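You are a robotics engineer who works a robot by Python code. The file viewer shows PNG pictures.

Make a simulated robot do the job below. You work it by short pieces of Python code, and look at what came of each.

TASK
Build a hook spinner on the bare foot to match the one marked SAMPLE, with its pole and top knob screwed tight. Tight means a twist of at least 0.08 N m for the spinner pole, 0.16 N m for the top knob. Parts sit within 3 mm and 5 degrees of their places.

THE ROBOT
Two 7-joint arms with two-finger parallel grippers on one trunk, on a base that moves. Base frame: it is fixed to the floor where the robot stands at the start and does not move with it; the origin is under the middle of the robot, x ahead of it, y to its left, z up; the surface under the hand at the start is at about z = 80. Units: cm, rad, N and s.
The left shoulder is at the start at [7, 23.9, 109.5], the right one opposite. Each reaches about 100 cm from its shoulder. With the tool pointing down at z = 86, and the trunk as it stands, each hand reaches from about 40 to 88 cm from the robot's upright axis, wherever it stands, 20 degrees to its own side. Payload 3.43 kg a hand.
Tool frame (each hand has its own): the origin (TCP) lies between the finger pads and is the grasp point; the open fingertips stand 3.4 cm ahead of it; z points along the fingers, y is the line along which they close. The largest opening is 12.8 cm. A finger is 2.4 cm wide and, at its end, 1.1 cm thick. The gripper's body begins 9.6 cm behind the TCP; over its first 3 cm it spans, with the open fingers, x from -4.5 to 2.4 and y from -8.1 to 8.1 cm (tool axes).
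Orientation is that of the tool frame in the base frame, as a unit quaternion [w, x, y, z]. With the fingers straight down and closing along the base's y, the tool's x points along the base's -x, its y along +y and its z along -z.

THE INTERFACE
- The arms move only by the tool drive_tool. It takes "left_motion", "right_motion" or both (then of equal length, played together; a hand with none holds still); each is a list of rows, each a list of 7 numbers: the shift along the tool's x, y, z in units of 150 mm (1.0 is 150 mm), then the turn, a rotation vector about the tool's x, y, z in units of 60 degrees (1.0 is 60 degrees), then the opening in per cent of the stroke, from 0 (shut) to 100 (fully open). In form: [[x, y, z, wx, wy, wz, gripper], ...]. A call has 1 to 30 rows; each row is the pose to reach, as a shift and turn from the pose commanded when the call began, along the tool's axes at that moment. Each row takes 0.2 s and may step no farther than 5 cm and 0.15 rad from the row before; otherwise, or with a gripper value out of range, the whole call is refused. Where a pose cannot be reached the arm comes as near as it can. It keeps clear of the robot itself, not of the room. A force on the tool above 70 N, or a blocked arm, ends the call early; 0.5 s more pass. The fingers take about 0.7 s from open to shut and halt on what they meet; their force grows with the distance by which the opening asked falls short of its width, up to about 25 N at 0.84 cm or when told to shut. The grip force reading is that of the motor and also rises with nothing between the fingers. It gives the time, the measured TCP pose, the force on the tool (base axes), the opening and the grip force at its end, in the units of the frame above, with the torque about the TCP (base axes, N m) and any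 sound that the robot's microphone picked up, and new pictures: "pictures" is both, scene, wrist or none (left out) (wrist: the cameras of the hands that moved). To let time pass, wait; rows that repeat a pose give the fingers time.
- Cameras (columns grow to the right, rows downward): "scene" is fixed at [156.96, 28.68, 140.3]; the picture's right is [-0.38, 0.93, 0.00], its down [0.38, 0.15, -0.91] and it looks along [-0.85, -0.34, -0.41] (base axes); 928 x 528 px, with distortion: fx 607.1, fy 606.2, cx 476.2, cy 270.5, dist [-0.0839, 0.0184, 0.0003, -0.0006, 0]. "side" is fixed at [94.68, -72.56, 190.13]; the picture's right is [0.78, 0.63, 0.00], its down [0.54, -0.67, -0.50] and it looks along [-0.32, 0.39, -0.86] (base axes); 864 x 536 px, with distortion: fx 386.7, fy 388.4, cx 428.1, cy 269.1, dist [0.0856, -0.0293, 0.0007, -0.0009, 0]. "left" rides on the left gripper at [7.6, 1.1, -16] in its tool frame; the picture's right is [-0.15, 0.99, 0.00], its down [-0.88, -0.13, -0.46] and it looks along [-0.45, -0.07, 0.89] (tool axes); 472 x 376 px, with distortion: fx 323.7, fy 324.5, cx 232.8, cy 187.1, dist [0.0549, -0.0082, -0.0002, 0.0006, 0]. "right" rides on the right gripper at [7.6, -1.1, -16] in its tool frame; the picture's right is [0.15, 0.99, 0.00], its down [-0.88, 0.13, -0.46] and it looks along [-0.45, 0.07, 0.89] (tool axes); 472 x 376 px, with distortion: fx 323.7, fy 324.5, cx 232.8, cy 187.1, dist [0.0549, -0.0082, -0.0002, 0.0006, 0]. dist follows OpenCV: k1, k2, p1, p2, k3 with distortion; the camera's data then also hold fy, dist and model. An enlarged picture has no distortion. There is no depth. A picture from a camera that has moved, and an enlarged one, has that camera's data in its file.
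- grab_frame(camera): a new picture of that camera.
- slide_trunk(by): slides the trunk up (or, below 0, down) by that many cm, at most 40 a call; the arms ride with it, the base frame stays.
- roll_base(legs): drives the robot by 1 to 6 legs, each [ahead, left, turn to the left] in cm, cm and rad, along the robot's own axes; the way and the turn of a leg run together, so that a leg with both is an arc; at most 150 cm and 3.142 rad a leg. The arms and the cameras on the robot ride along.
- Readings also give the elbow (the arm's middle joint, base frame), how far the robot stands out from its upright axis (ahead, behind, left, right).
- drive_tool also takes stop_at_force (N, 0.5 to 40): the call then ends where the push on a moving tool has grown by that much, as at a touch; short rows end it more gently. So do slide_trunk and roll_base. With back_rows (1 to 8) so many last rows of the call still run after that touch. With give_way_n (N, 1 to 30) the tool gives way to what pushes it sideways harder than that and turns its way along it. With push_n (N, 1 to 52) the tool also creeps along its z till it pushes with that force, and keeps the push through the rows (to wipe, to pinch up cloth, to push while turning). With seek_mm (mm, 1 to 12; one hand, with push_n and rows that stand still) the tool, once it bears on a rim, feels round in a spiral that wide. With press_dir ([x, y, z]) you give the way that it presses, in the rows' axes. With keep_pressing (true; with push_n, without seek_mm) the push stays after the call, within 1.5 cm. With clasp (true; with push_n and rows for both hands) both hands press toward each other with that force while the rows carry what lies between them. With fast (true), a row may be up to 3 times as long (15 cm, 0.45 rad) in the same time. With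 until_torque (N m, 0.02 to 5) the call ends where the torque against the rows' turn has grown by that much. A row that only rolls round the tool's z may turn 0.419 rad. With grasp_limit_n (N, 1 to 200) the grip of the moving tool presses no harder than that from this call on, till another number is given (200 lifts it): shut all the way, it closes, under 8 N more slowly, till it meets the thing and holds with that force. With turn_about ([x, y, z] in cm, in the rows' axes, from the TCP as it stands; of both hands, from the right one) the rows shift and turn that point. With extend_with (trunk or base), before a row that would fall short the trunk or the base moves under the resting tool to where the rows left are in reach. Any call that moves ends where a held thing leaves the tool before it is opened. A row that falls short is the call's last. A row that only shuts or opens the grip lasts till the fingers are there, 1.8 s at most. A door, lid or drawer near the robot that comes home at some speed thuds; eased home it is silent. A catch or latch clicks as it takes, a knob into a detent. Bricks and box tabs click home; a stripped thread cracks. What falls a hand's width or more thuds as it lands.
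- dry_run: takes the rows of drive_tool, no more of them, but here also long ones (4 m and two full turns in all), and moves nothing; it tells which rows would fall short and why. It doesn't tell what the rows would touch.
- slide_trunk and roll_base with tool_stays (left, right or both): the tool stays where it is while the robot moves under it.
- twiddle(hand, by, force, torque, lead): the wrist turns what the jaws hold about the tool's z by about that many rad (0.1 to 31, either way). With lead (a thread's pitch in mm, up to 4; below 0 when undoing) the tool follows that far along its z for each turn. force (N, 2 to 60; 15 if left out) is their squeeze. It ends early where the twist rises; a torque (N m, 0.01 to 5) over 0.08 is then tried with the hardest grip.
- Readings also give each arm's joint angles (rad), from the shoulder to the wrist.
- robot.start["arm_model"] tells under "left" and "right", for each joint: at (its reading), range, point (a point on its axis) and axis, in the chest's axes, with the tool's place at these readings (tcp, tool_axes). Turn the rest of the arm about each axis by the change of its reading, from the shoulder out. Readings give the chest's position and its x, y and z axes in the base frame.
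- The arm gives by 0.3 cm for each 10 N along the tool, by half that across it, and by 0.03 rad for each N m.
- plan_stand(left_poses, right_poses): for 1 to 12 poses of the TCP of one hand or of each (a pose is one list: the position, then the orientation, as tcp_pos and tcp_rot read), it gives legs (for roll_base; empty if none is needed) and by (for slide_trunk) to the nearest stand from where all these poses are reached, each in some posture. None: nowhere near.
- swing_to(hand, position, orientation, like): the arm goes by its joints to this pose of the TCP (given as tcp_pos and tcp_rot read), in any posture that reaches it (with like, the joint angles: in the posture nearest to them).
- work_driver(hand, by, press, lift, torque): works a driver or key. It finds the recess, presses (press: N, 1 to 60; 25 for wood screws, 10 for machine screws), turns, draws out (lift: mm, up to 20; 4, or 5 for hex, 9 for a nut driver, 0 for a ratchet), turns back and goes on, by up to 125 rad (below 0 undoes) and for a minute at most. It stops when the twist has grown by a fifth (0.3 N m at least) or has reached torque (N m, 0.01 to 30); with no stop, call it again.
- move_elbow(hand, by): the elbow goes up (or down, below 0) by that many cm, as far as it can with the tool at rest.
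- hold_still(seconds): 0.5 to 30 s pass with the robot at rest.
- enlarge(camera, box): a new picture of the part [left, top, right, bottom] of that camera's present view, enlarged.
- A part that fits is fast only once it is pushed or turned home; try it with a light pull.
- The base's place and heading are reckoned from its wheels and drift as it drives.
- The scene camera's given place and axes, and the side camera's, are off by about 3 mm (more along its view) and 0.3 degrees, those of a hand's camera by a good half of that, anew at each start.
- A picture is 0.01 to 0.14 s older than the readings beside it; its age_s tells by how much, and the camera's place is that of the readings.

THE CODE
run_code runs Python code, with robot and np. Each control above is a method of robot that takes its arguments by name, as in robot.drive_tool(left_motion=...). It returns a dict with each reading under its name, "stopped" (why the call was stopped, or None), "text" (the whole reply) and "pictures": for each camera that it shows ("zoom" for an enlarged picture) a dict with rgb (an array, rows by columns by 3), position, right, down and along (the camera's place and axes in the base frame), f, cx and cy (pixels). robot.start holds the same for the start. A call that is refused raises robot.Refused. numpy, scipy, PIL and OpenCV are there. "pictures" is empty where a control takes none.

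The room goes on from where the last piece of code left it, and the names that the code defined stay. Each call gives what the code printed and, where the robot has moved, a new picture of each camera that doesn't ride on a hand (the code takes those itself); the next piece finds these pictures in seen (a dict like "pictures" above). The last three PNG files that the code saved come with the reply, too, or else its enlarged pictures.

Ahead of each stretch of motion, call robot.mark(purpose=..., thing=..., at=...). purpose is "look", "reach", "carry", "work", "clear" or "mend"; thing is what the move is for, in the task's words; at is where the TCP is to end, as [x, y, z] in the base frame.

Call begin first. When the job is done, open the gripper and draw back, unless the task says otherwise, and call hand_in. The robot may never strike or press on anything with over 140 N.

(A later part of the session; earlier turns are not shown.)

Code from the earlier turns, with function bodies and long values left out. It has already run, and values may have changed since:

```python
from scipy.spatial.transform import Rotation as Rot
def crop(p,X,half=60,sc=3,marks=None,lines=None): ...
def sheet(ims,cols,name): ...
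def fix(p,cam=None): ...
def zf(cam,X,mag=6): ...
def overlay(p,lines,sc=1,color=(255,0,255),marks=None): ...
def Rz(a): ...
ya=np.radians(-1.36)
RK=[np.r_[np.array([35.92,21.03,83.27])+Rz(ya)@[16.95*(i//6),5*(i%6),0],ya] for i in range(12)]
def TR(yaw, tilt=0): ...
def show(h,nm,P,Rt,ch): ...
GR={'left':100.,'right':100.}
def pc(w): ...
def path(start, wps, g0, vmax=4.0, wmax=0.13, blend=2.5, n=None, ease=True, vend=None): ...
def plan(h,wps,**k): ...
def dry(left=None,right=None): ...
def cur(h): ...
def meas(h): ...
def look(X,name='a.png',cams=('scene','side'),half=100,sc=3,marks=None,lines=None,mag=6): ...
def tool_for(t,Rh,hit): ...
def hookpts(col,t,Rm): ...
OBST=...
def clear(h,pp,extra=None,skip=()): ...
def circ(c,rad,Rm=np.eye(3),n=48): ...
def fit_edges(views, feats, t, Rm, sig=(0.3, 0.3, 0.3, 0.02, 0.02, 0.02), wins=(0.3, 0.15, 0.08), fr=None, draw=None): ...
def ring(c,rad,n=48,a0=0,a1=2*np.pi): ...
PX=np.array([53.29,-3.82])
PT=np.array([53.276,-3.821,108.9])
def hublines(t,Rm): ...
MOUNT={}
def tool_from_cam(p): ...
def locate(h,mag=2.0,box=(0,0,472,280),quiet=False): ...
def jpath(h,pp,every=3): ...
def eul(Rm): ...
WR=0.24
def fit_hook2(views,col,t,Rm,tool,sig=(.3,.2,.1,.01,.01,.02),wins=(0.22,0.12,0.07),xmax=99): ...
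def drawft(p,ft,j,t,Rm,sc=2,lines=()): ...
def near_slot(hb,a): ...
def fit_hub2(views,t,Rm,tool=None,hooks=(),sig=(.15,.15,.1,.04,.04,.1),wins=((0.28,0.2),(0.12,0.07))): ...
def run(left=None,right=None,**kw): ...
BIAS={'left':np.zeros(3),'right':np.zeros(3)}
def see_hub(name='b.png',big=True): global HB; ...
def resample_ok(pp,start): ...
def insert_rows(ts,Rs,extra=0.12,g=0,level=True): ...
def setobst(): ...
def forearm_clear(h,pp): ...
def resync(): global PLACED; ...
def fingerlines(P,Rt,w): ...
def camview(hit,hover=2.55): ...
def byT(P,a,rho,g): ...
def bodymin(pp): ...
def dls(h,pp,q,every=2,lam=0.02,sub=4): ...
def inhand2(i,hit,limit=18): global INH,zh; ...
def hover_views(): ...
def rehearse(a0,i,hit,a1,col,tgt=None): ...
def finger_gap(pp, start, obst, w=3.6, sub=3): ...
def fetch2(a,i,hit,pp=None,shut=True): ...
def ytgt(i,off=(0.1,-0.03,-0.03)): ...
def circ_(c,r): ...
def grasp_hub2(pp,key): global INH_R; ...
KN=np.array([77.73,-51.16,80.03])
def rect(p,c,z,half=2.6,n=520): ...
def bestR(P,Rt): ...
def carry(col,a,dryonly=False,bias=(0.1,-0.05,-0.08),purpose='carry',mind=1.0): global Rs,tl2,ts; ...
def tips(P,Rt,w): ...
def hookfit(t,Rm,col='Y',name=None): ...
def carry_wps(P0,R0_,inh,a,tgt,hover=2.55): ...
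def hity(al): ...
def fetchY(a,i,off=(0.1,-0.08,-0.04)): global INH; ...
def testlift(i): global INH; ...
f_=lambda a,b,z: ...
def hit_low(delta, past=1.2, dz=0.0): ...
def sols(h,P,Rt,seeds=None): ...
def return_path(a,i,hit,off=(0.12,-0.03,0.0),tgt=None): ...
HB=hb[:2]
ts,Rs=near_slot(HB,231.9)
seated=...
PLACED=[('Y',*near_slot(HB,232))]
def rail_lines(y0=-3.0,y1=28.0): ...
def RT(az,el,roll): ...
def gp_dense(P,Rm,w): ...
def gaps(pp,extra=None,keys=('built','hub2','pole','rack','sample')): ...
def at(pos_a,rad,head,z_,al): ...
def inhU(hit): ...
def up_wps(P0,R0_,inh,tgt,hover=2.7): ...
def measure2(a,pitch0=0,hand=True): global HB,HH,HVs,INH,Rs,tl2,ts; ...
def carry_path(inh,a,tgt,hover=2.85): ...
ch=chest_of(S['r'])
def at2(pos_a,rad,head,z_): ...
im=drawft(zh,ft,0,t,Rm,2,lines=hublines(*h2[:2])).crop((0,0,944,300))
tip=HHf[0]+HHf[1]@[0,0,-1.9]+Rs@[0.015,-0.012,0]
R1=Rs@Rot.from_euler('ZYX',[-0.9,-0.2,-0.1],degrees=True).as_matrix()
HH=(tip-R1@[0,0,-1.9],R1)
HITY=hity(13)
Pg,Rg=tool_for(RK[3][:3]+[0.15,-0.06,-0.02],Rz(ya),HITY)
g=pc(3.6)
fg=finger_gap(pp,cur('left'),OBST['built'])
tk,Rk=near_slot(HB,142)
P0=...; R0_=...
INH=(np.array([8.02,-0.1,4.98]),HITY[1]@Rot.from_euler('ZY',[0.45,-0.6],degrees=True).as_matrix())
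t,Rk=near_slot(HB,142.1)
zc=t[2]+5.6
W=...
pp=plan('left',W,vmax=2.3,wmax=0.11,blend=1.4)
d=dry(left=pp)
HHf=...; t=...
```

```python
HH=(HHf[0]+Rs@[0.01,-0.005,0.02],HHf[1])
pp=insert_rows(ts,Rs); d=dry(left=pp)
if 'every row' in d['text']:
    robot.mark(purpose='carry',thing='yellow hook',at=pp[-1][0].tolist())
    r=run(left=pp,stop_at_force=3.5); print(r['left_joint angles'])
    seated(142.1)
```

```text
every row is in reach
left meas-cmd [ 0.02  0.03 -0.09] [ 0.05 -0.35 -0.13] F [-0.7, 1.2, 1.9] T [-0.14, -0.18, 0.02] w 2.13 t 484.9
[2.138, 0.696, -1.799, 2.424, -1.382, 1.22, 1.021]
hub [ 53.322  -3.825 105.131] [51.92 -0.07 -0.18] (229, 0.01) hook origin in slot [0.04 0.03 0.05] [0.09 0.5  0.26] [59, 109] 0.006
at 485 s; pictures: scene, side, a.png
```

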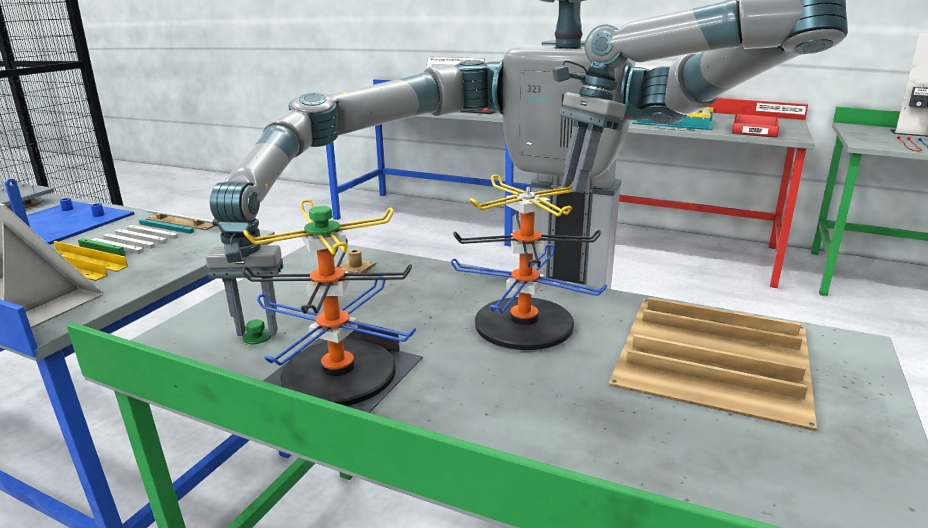

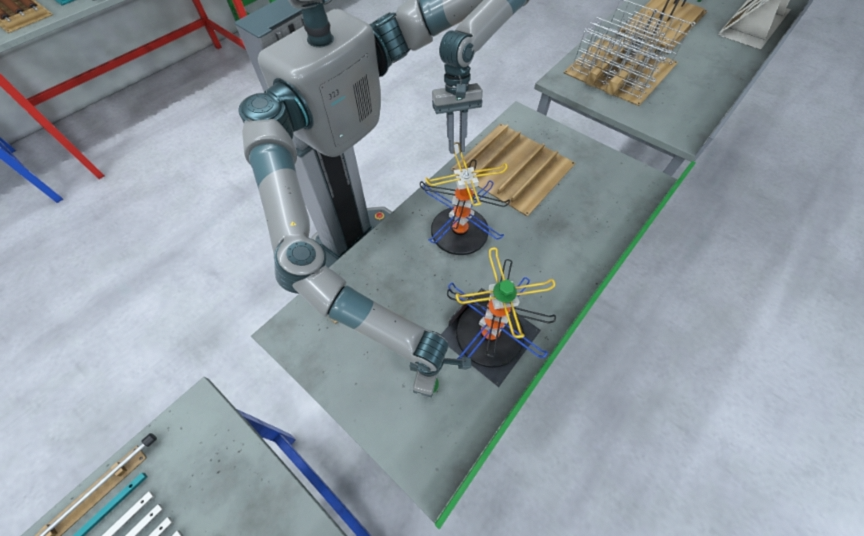

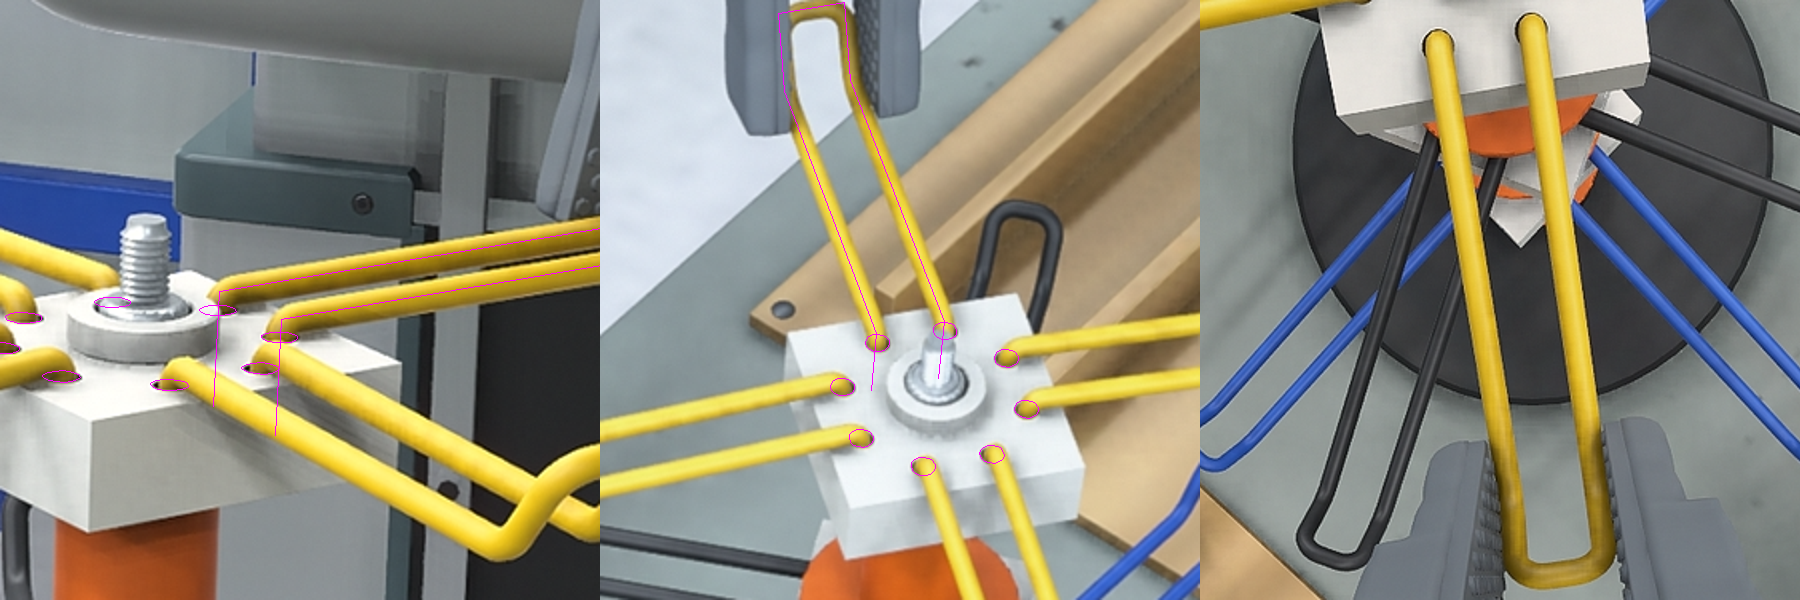

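```python
P0,R0_=cur('left'); c=np.r_[PX,0]; pp=[]
for f in (0.15,0.45,0.8,1.0):
    Rr=Rz(np.radians(-3.6*f)); pp.append((c+Rr@(P0-c)+[0,0,0.1],Rr@R0_,0))
robot.mark(purpose='work',thing='yellow hook',at=pp[-1][0].tolist())
r=run(left=pp,stop_at_force=6)
HB=(HB[0],Rz(np.radians(-3.4))@HB[1]); resync(); seated(138.4)
```

```text
left meas-cmd [ 0.06  0.09 -0.08] [ 0.37 -0.13  0.3 ] F [0.0, 1.3, 1.3] T [-0.03, -0.02, -0.03] w 2.13 t 486.2
hub [ 53.308  -3.849 105.124] [49.56 -0.1  -0.  ] (207, 0.008) hook origin in slot [ 0.07 -0.03  0.04] [-0.88  0.32  0.47] [58, 107] 0.006
at 486 s; pictures: scene, side, a.png
```

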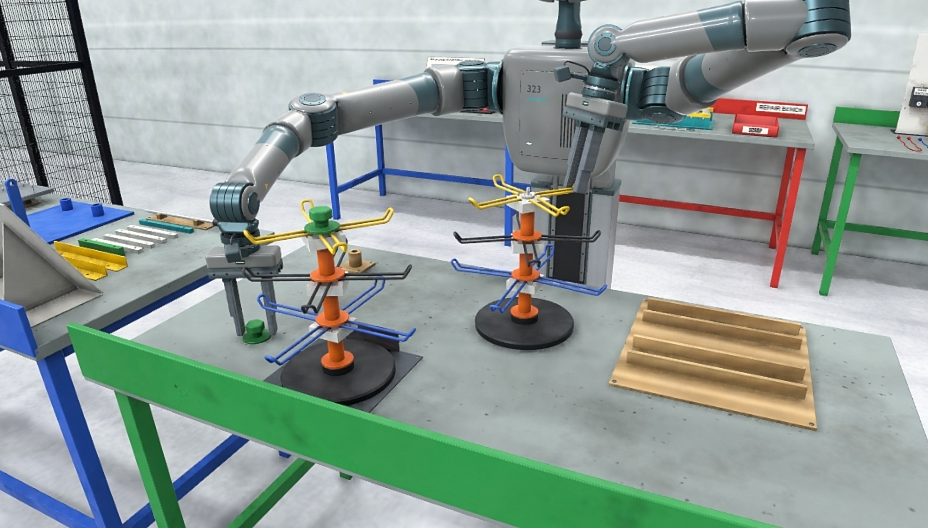

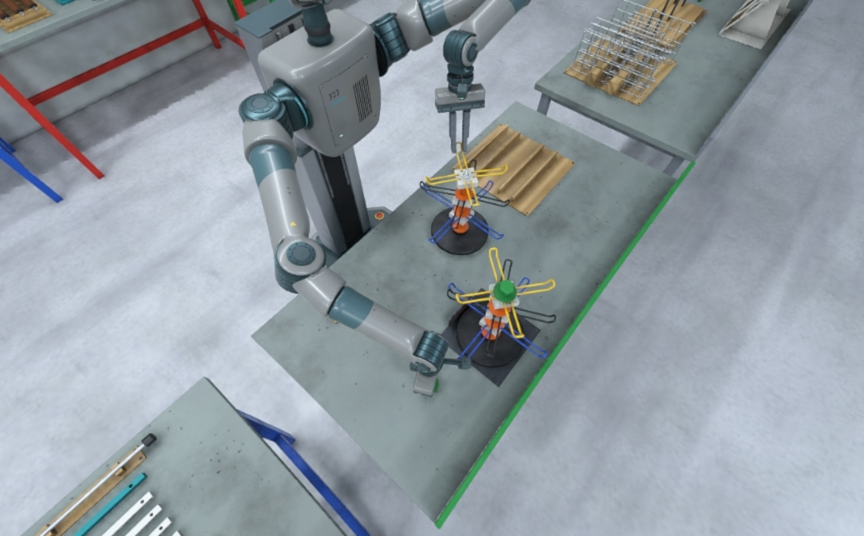

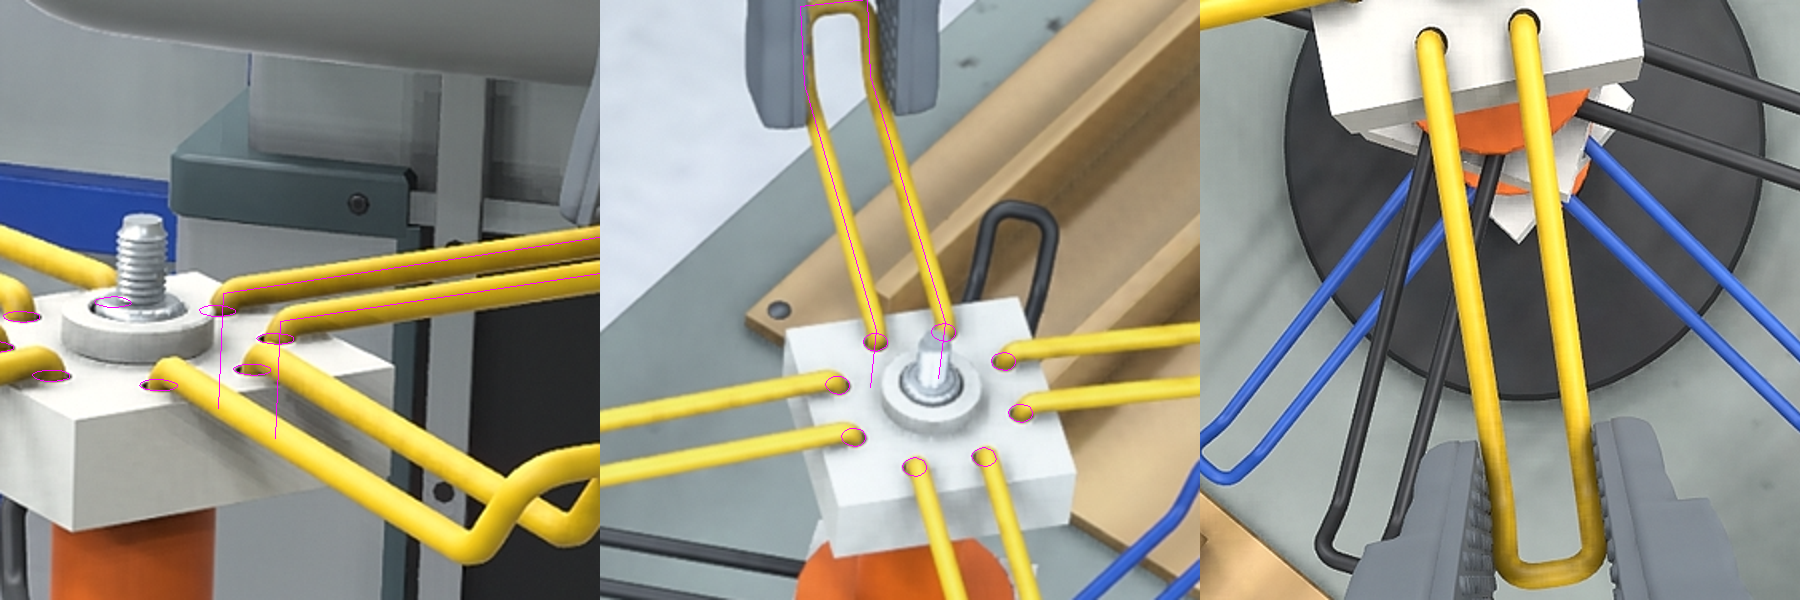

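```python
PLACED.append(('Y',*near_slot(HB,139.5))); resync(); setobst()
P0,R0_=cur('left'); g=pc(3.6)
W=[(P0+[0,0,4.5],R0_,g),(np.array([47.,17,115]),TR(118,-7),g),(np.array([48.,32,110]),TR(90,0),g)]
pp=path((P0,R0_),W,g,vmax=4.0,wmax=0.14,blend=1.6); fg=finger_gap(pp,cur('left'),OBST['built']); print(len(pp),fg,min(p[2] for p in pp)*.128); d=dry(left=pp)
if 'every row' in d['text'] and min(fg)>0.5:
    robot.mark(purpose='clear',thing='yellow hook',at=pp[-1][0].tolist())
    r=run(left=[(P0,R0_,g)]); r=run(left=pp)
    see_hub()
    print(meas('right')[0],cur('right')[0])
    zk=zf('right',KN+[0,0,2.5],2.2); tl=tool_from_cam(zk); print('knob in tool, expected',tl[1].T@(KN+[0,0,3.17]-tl[0]))
    overlay(zk,[circ(KN+[0,0,0.3],2.8),circ(KN+[0,0,3.17],1.6)],2).save('c.png')
```

```text
11 [0.5, 0.4, 1.7, 2.7, 4.7, 8.2, 9.0, 9.0, 9.0, 9.0, 9.0] 3.6
every row is in reach
at 486 s; pictures: scene, side
```

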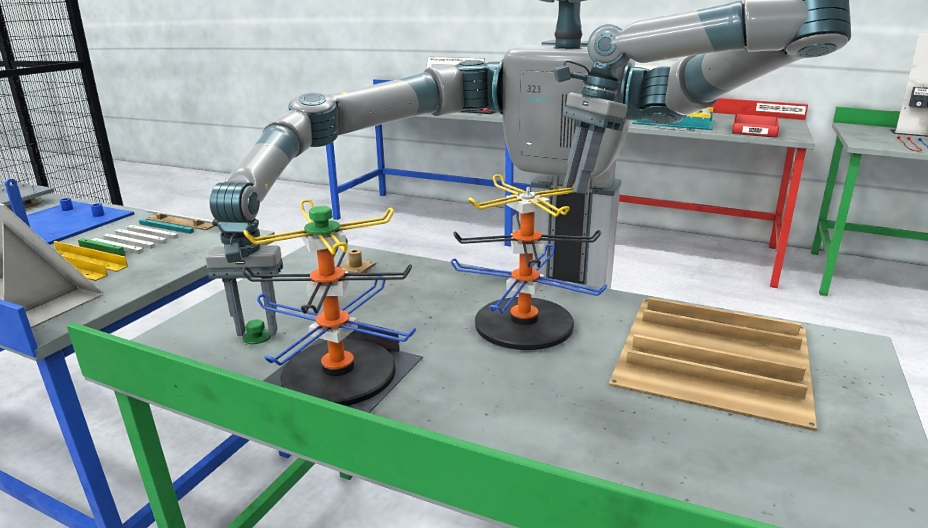

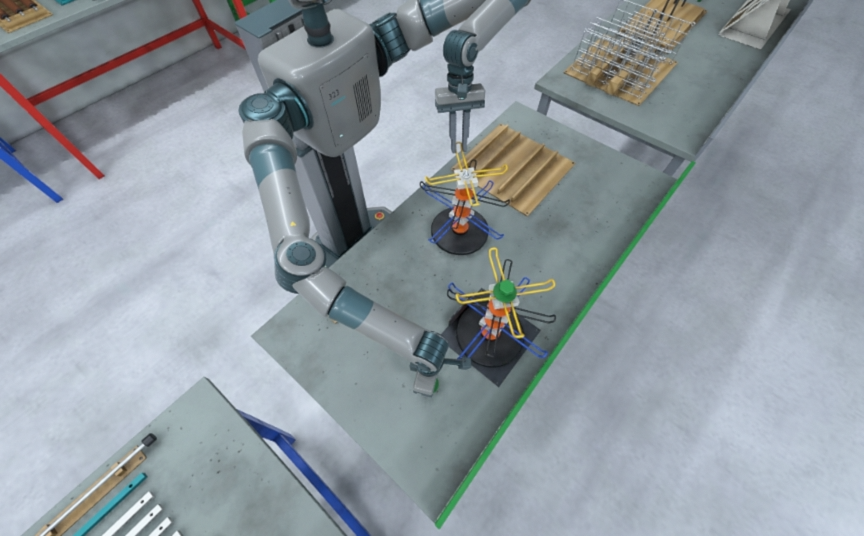

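```python
g=pc(4.0)
W=[(P0+[0,0,5.5],R0_,g),(np.array([47.,17,115.5]),TR(118,-7),g),(np.array([48.,32,110]),TR(90,0),g)]
pp=path((P0,R0_),W,g,vmax=3.8,wmax=0.14,blend=1.4); fg=finger_gap(pp,cur('left'),OBST['built'],w=4.0); print(len(pp),fg,min(p[2] for p in pp)*.128); d=dry(left=pp)
if 'every row' in d['text'] and min(fg)>0.5:
    robot.mark(purpose='clear',thing='yellow hook',at=pp[-1][0].tolist())
    r=run(left=[(P0,R0_,g)]); r=run(left=pp)
    see_hub()
    print(meas('right')[0],cur('right')[0])
    zk=zf('right',KN+[0,0,2.5],2.2); tl=tool_from_cam(zk); print('knob in tool, expected',tl[1].T@(KN+[0,0,3.17]-tl[0]))
    overlay(zk,[circ(KN+[0,0,0.3],2.8),circ(KN+[0,0,3.17],1.6)],2).save('c.png')
```

```text
12 [0.7, 0.7, 1.9, 3.4, 4.0, 6.4, 9.0, 9.0, 9.0, 9.0, 9.0, 9.0] 4.0
every row is in reach
left meas-cmd [ 0.1  -0.02 -0.09] [ 0.42 -0.03  0.19] F [-0.2, -0.1, 0.3] T [-0.01, 0.02, 0.02] w 4.04 t 486.7
left meas-cmd [-0.03  0.12 -0.03] [ 0.24 -0.08  0.32] F [-0.6, -0.5, 1.0] T [0.0, 0.03, -0.03] w 4.04 t 490.4
hub [ 53.313  -3.832 105.124] [49.4  -0.08 -0.08] tilt 0.11 (212, 0.009)
[ 77.6  -51.12  84.4 ] [ 77.83 -51.04  84.58]
knob in tool, expected [-0.113  0.062  1.152]
at 490 s; pictures: scene, side, b.png, c.png
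```

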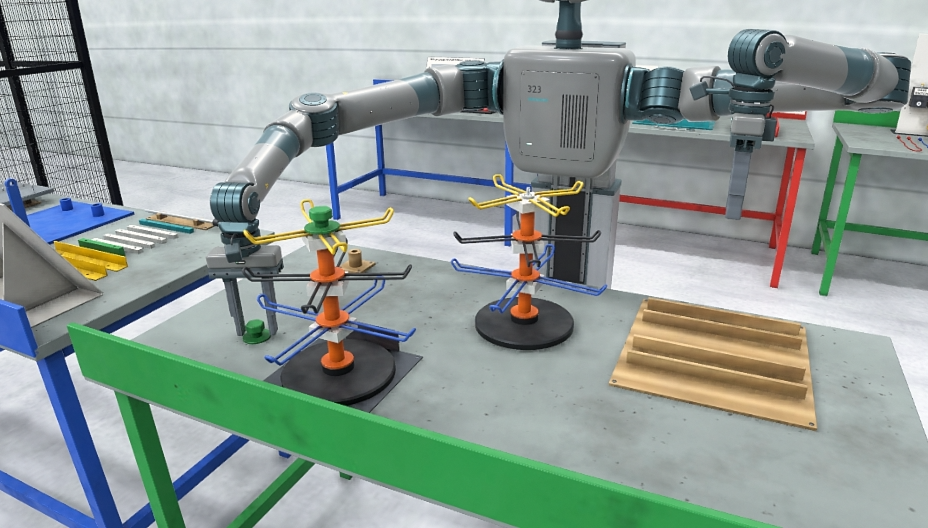

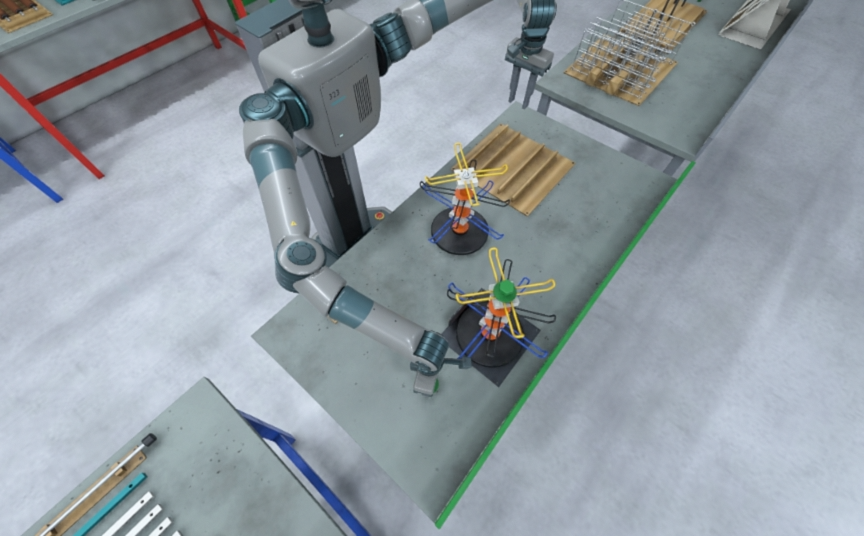

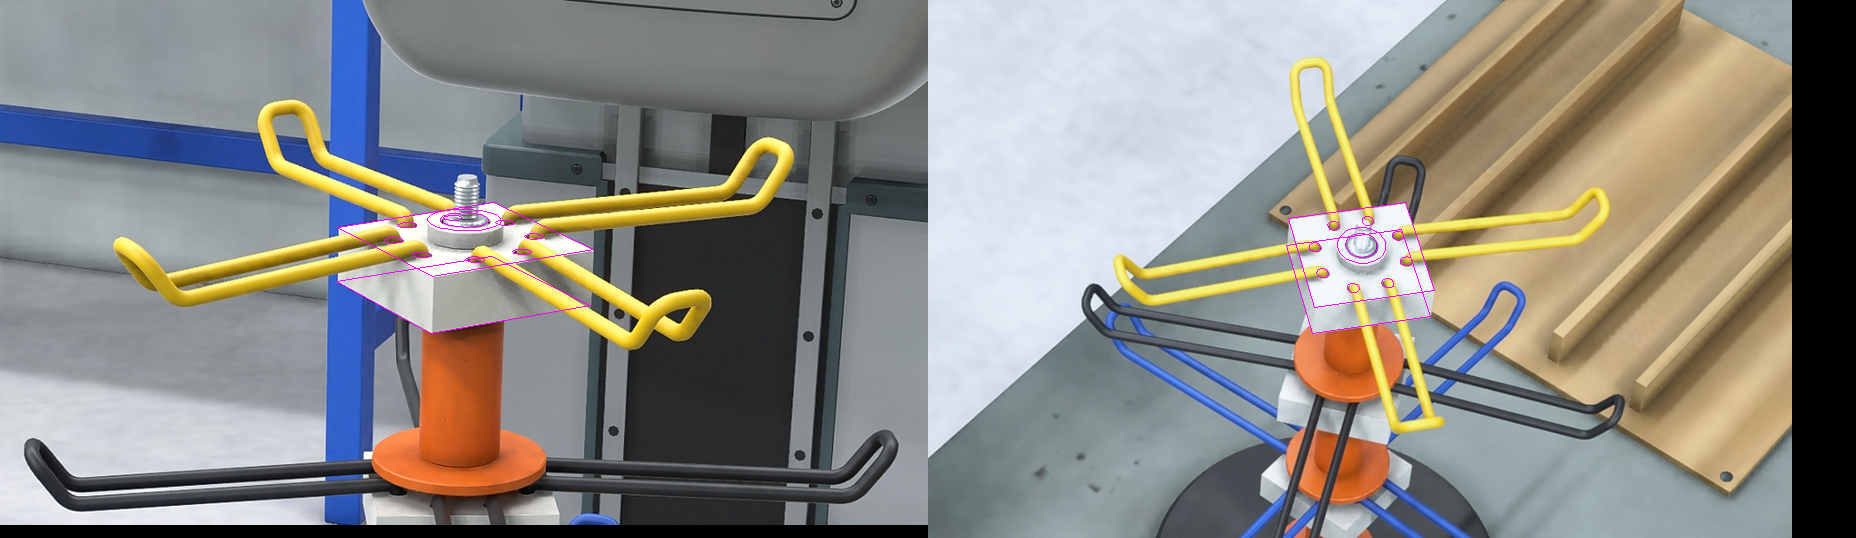

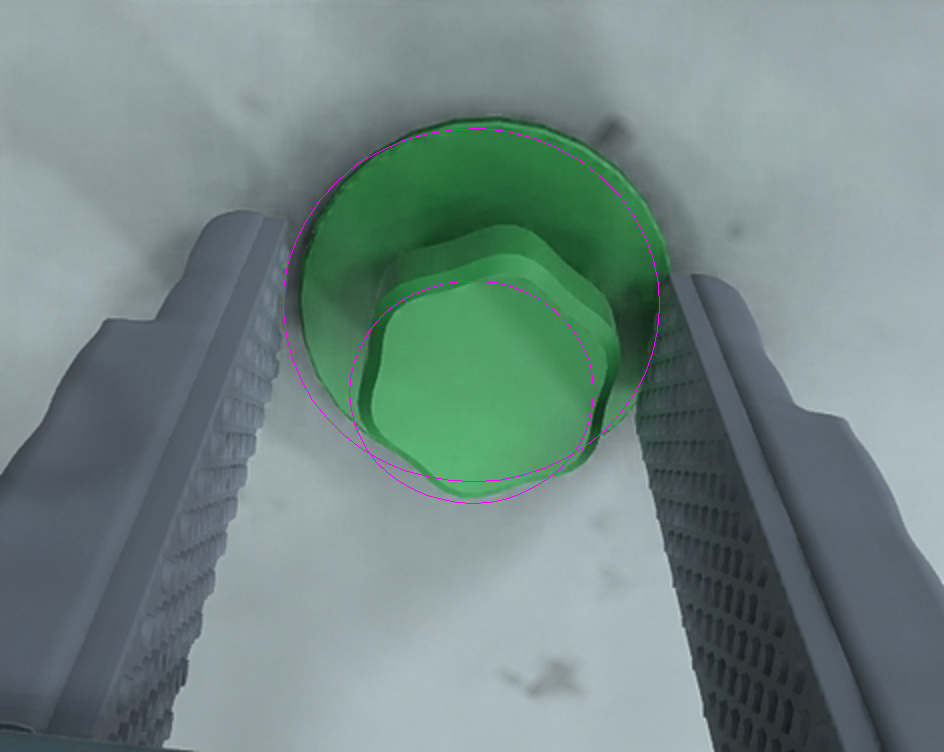

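```python
import inspect
print(cur('right'),meas('right'),GR)
```

```text
(array([ 77.83, -51.04,  84.58]), array([[ 0.906,  0.423,  0.   ],
       [ 0.423, -0.906,  0.   ],
       [ 0.   ,  0.   , -1.   ]])) (array([ 77.6 , -51.12,  84.4 ]), array([[ 0.906,  0.424, -0.005],
       [ 0.424, -0.906, -0.003],
       [-0.006,  0.001, -1.   ]])) {'left': 31.25, 'right': 40.625}
at 490 s; pictures: none, as the robot has not moved
```

```python
r=robot.grab_frame(camera='right'); p=fix(r['pictures']['right'],'right')
from PIL import Image
Image.fromarray(p['rgb']).resize((944,752)).save('a.png')
print(KN, BIAS)
V=look(np.array([77.73,-51.16,82.5]),'b.png',half=140,sc=3)
```

```text
[ 77.73 -51.16  80.03] {'left': array([0., 0., 0.]), 'right': array([0., 0., 0.])}
at 490 s; pictures: a.png, b.png
```

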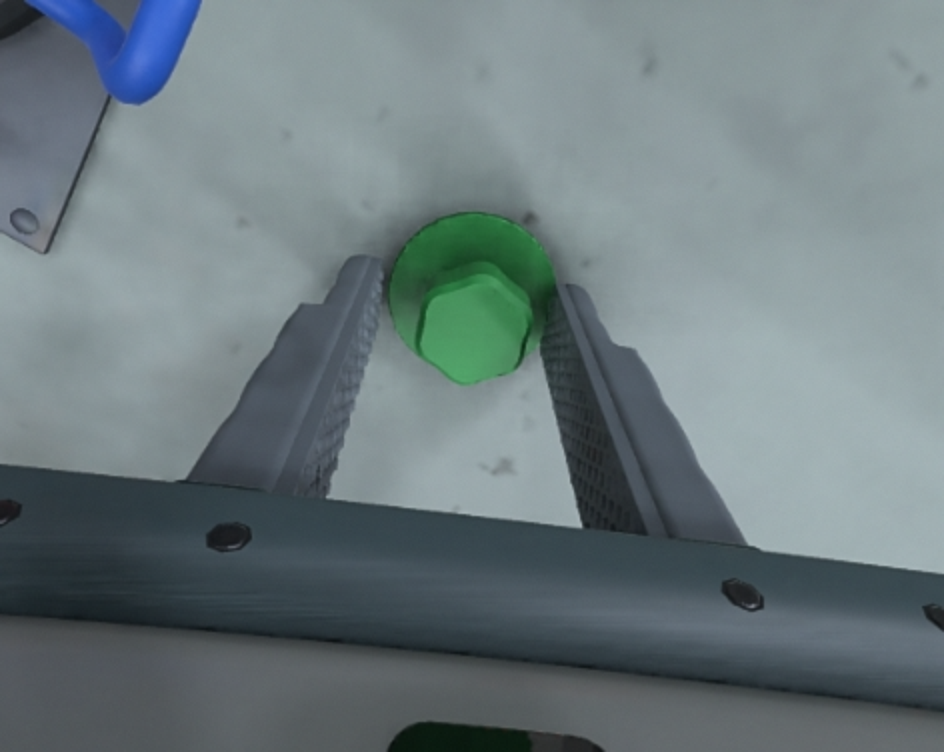

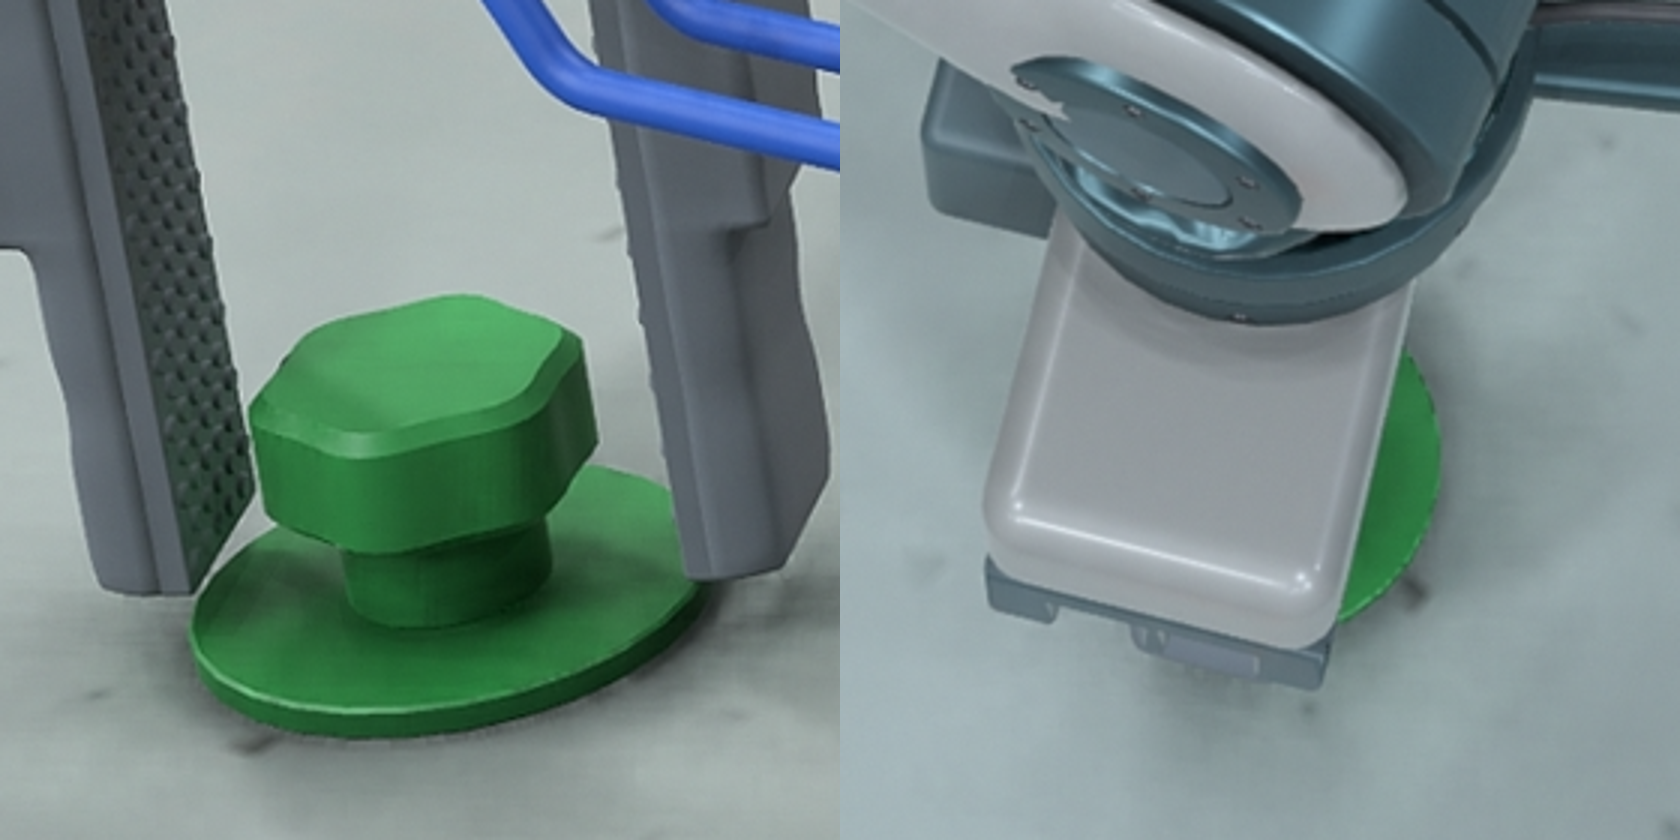

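```python
def green(p):
    f=np.asarray(p['rgb']).astype(np.float32); return ((f[...,1]-0.5*(f[...,0]+f[...,2]))/(f.sum(2)+20)*400).astype(np.float32)
def knob_feats(j,p,t,Rm,rf=2.8,span=1.55):
    o=green(p); c=Rm.T@(p['position']-t); az=np.arctan2(c[1],c[0])
    return [(j,o,*ring([0,0,0.02],rf,50,az-span,az+span),-1,4),(j,o,*ring([0,0,0.28],rf,40,az+span,az+2*np.pi-span),-1,4)]
zk=zf('right',KN+[0,0,1.5],3.0)
Pt,Rt=tool_from_cam(zk); print('tool',Pt,meas('right')[0])
t0=Pt+Rt@[0.06,0.26,4.4]; t0[2]=80.03
for rf in (2.75,2.8,2.85):
    t,Rm,n,e=fit_edges([zk],knob_feats(0,zk,t0,np.eye(3),rf),t0,np.eye(3),sig=(.3,.3,.15,.002,.002,.001))
    print(rf,t,Rt.T@(t-Pt),n,e)
print(locate('right'))
t,Rm,n,e=fit_edges([zk],knob_feats(0,zk,t0,np.eye(3),2.8),t0,np.eye(3),sig=(.3,.3,.15,.002,.002,.001))
im,o=crop(zk,t+[0,0,1.5],half=170,sc=4,lines=[circ(t+[0,0,.02],2.8),circ(t+[0,0,3.17],1.6),circ(t+[0,0,3.17],1.4)]); sheet([im],1,'a.png')
print(MOUNT['right'])
```

```text
tool [ 77.813 -51.054  84.352] [ 77.6  -51.12  84.4 ]
2.75 [ 78.013 -51.233  80.289] [0.129 0.252 4.061] [50, 24] 0.006
2.8 [ 77.902 -51.312  79.939] [-0.002  0.277  4.412] [50, 24] 0.006
2.85 [ 77.789 -51.392  79.58 ] [-0.137  0.302  4.771] [50, 24] 0.006
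Traceback (most recent call last):
  File "code173", line 12, in <module>
    print(locate('right'))
          ~~~~~~^^^^^^^^^
  File "code42", line 3, in locate
    ts=handtiles(h,mag,box); A,B,img=stain_obs(ts)
                                     ~~~~~~~~~^^^^
  File "code20", line 9, in stain_obs
    img=rect([fix(p) for p in tiles],XR,YR,ZT,RES); m=match(REF if ref is None else ref,img,thr=thr)
  File "code128", line 5, in rect
    g=np.linspace(-half,half,n); X,Y=np.meshgrid(g,-g); W=np.c_[c[0]+X.ravel(),c[1]+Y.ravel(),np.full(X.size,z)]
TypeError: 'float' object cannot be interpreted as an integer
at 490 s; pictures: 864_zoom.png, 865_zoom.png, 866_zoom.png
```

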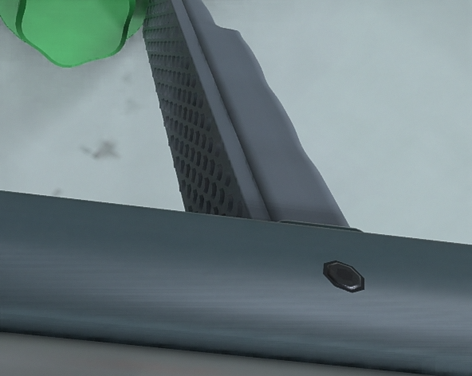

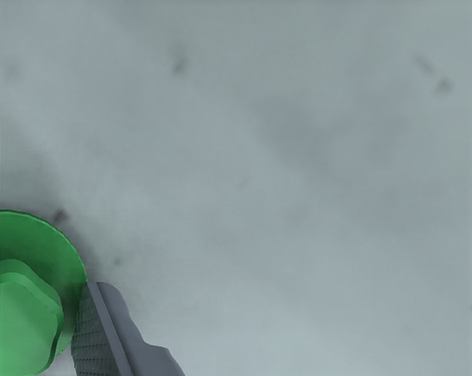

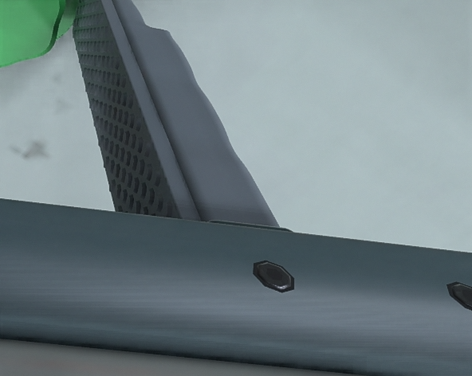

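```python
P,R_=cur('right'); G1=P+R_@[0.0,0.27,0]
robot.mark(purpose='reach',thing='top knob',at=G1.tolist())
pp=[(P+R_@[0,0.18,0],R_,pc(4.6)),(G1,R_,pc(4.0)),(G1,R_,pc(3.4)),(G1,R_,0),(G1,R_,0),(G1,R_,0)]
r=run(right=pp); print(r['text'])
zk=zf('right',KN+[0,0,1.5],3.0); Pt,Rt=tool_from_cam(zk); print('tool',Pt)
t0=Pt+Rt@[0,0,4.4]
t,Rm,n,e=fit_edges([zk],knob_feats(0,zk,t0,np.eye(3),2.8),t0,np.eye(3),sig=(.3,.3,.15,.002,.002,.001)); print(t,Rt.T@(t-Pt),n,e)
im,o=crop(zk,t+[0,0,1.5],half=170,sc=3,lines=[circ(t+[0,0,.02],2.8),circ(t+[0,0,3.17],1.6),circ(t+[0,0,3.17],1.4)])
z2=zf('scene',t+[0,0,2]); im2,o=crop(z2,t+[0,0,2],half=170,sc=3)
sheet([im,im2],2,'a.png')
```

```text
right meas-cmd [-0.26 -0.14 -0.26] [-0.12  0.56  0.07] F [0.6, 0.0, -0.4] T [0.02, -0.03, 0.02] w 3.36 t 492.0
time_s: 492.0
left_tcp_pos: [47.98, 32.16, 109.94]
left_tcp_rot: [-0.001, 0.709, -0.705, 0.0]
left_wrist_force: [-0.5, -0.1, -0.7]
left_mean force: [-0.13, 0.03, -0.16]
left_wrist_torque: [0.0, 0.03, 0.02]
left_grip_width: 4.04
left_grip_force: 0.2
left_joint angles: [2.063, 1.269, -1.778, 2.115, -1.316, 1.721, -0.716]
left_elbow: [23.14, 54.57, 127.92]
right_tcp_pos: [77.68, -51.42, 84.32]
right_tcp_rot: [0.0, 0.976, 0.217, -0.005]
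right_wrist_force: [0.6, 0.0, -0.4]
right_mean force: [0.01, 0.02, 0.35]
right_wrist_torque: [0.02, -0.03, 0.02]
right_grip_width: 3.36
right_grip_force: 25.2
right_joint angles: [1.484, 0.634, -1.824, 0.883, -1.429, 1.297, -0.197]
right_elbow: [45.28, -55.77, 117.27]
right joints allow a turn about the tool's z of: [3.142, -2.793]
trunk travel left (down, up): [-69.1, 24.9]
robot x, y, heading: [2.37, -9.38, -0.002]
stands out: [84.8, 29.9, 71.6, 54.3]
chest position: [2.34, -9.14, 121.13]
chest axes: [[1.0, 0.0005, -0.004], [-0.0005, 1.0, -0.0004], [0.004, 0.0004, 1.0]]
tool [ 77.727 -51.162  84.38 ]
[ 77.677 -51.169  79.956] [-0.017  0.001  4.424] [41, 7] 0.005
at 492 s; pictures: scene, side
```

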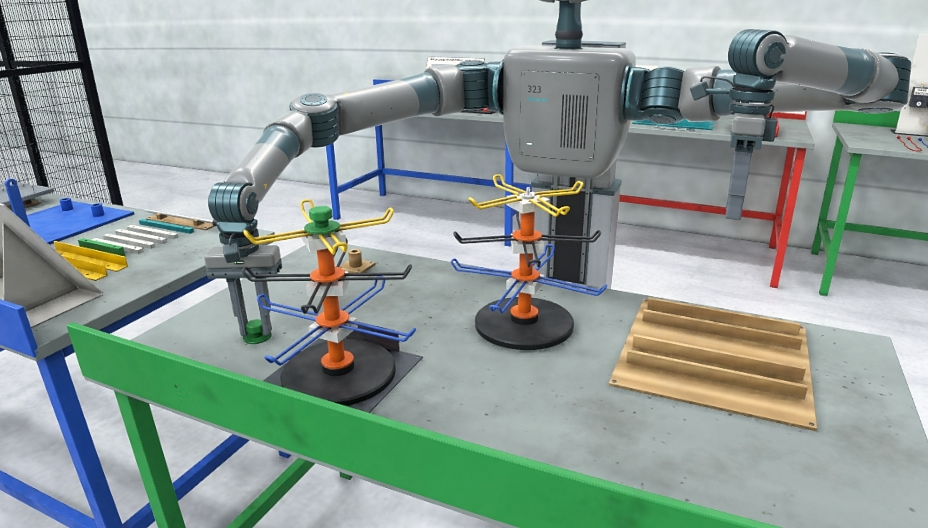

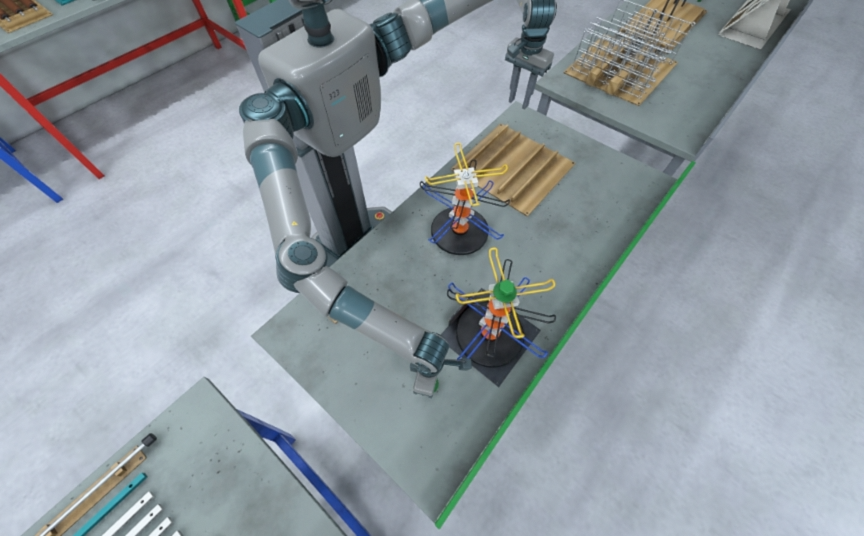

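```python
KOFF=np.array([-0.017,0.0,4.424])
KP=np.r_[circ(np.array([0,0,4.424]),2.8),circ(np.array([0,0,4.1]),2.8)]
P,R_=cur('right')
HOV=np.array([PT[0],PT[1],108.9+1.1+4.424])
wps=[(P+[-0.3,-0.3,5],R_,0),(np.array([71,-53.5,99.]),R_,0),(np.array([58,-38,114.]),TR(-135),0),(np.array([53.6,-13,117.8]),TR(-100),0),(HOV+[0,-0.6,2.4],TR(-92),0),(HOV,TR(-92),0)]
pp=plan('right',wps,vmax=3.4,wmax=0.12,blend=2.5)
print(len(pp)); clear('right',pp,extra=KP,skip=('knob',))
for q in pp: print(q[0].round(1),end=' ')
print()
print({k:(v.min(0).round(1),v.max(0).round(1)) for k,v in OBST.items()})
```

```text
26
clearance {'sample': (4.3, 0), 'pole': (2.5, 25), 'built': (2.8, 25), 'hub2': (3.1, 25)} lowest 82.15 rows 26
[ 77.9 -51.3  85.6] [ 77.6 -51.5  87.8] [ 76.5 -51.9  90.8] [ 74.9 -52.4  93.5] [ 73.  -52.9  96.1] [ 71.2 -52.8  98.6] [ 69.5 -51.6 100.8] [ 67.8 -49.6 102.7] [ 66.1 -47.6 104.7] [ 64.4 -45.6 106.6] [ 62.7 -43.6 108.6] [ 61.  -41.6 110.5] [ 59.4 -39.5 112.4] [ 58.1 -37.1 113.8] [ 57.3 -34.1 114.6] [ 56.8 -30.9 115.1] [ 56.2 -27.7 115.6] [ 55.6 -24.5 116. ] [ 55.1 -21.4 116.5] [ 54.5 -18.2 117. ] [ 54.  -15.  117.4] [ 53.6 -11.8 117.5] [ 53.4  -8.6 117.3] [ 53.3  -5.7 116.4] [ 53.3  -4.3 115.1] [ 53.3  -3.8 114.4] 
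{'sample': (array([ 67.1, -44.1,  83. ]), array([ 98.2, -12.9, 111. ])), 'pole': (array([53.3, -3.8, 83. ]), array([ 53.3,  -3.8, 109. ])), 'built': (array([ 37.6, -19.5,  88.9]), array([ 69. ,  11.9, 108.8])), 'knob': (array([ 75.9, -53. ,  83.2]), array([ 79.5, -49.4,  83.2])), 'hub2': (array([ 49.2,  -7.9, 105.1]), array([ 57.4,   0.3, 106.9]))}
at 492 s; pictures: none, as the robot has not moved
```

```python
jpath('right',pp); forearm_clear('right',pp); r=dry(right=pp)
```

```text
[[  1.36   0.65  -1.4    0.91  -1.73   1.5   -0.19   0.   114.29]
 [  1.42   0.81  -1.33   1.2   -1.71   1.66  -0.07   0.   117.28]
 [  1.64   0.91  -1.54   1.47  -1.54   1.66   0.04   0.   123.26]
 [  1.84   0.91  -1.68   1.7   -1.39   1.66   0.12   0.   128.6 ]
 [  2.     0.85  -1.72   1.84  -1.26   1.66   0.18   0.   133.39]
 [  1.98   0.69  -1.64   1.88  -1.21   1.66   0.16   0.   135.02]
 [  1.97   0.49  -1.56   1.85  -1.18   1.66   0.11   0.   136.4 ]
 [  1.94   0.28  -1.51   1.75  -1.19   1.66   0.03   0.   136.69]
 [  1.87   0.17  -1.49   1.7   -1.26   1.66   0.02   0.   134.08]]
forearm axis to pole, sample [28.9 13.9] last q [ 1.87  0.17 -1.49  1.7  -1.26  1.66  0.02]
every row is in reach
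at 492 s; pictures: scene, side
```

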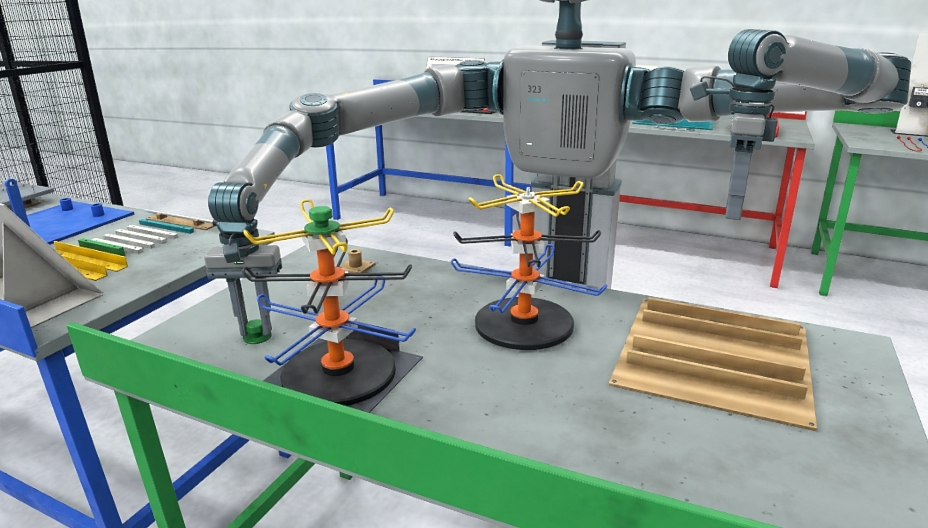

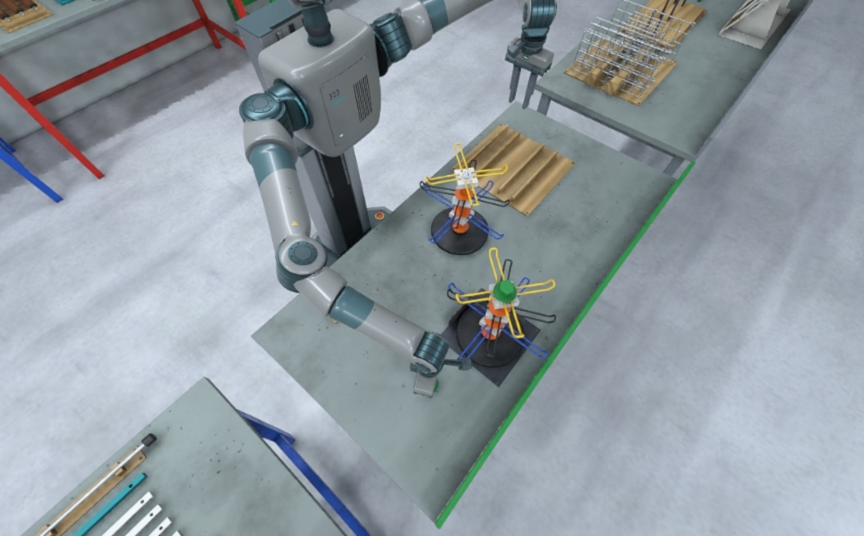

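```python
pp=plan('right',wps,vmax=3.4,wmax=0.12,blend=2.5,n=28)
pp=[(P+[0,0,0.3],R_,0),(P+[-0.02,-0.02,0.9],R_,0)]+path((P+[-0.02,-0.02,0.9],R_),wps,0,vmax=3.4,wmax=0.12,blend=2.5,n=28)
robot.mark(purpose='carry',thing='top knob',at=HOV.tolist())
r=run(right=pp); print(r['right_joint angles'],r['right_grip_width'],[l for l in r['text'].split('\n') if 'allow' in l or 'sound' in l])
V=look(np.array([PT[0],PT[1],110.]),'a.png',half=140,sc=3)
```

```text
right meas-cmd [-0.16 -0.06 -0.23] [0.09 0.57 0.06] F [0.3, -0.4, -0.1] T [0.0, -0.01, 0.01] w 3.36 t 499.0
[1.948, 0.183, -1.58, 1.724, -1.192, 1.569, 0.002] 3.36 ["right joints allow a turn about the tool's z of: [3.84, -2.967]"]
at 499 s; pictures: scene, side, a.png
```

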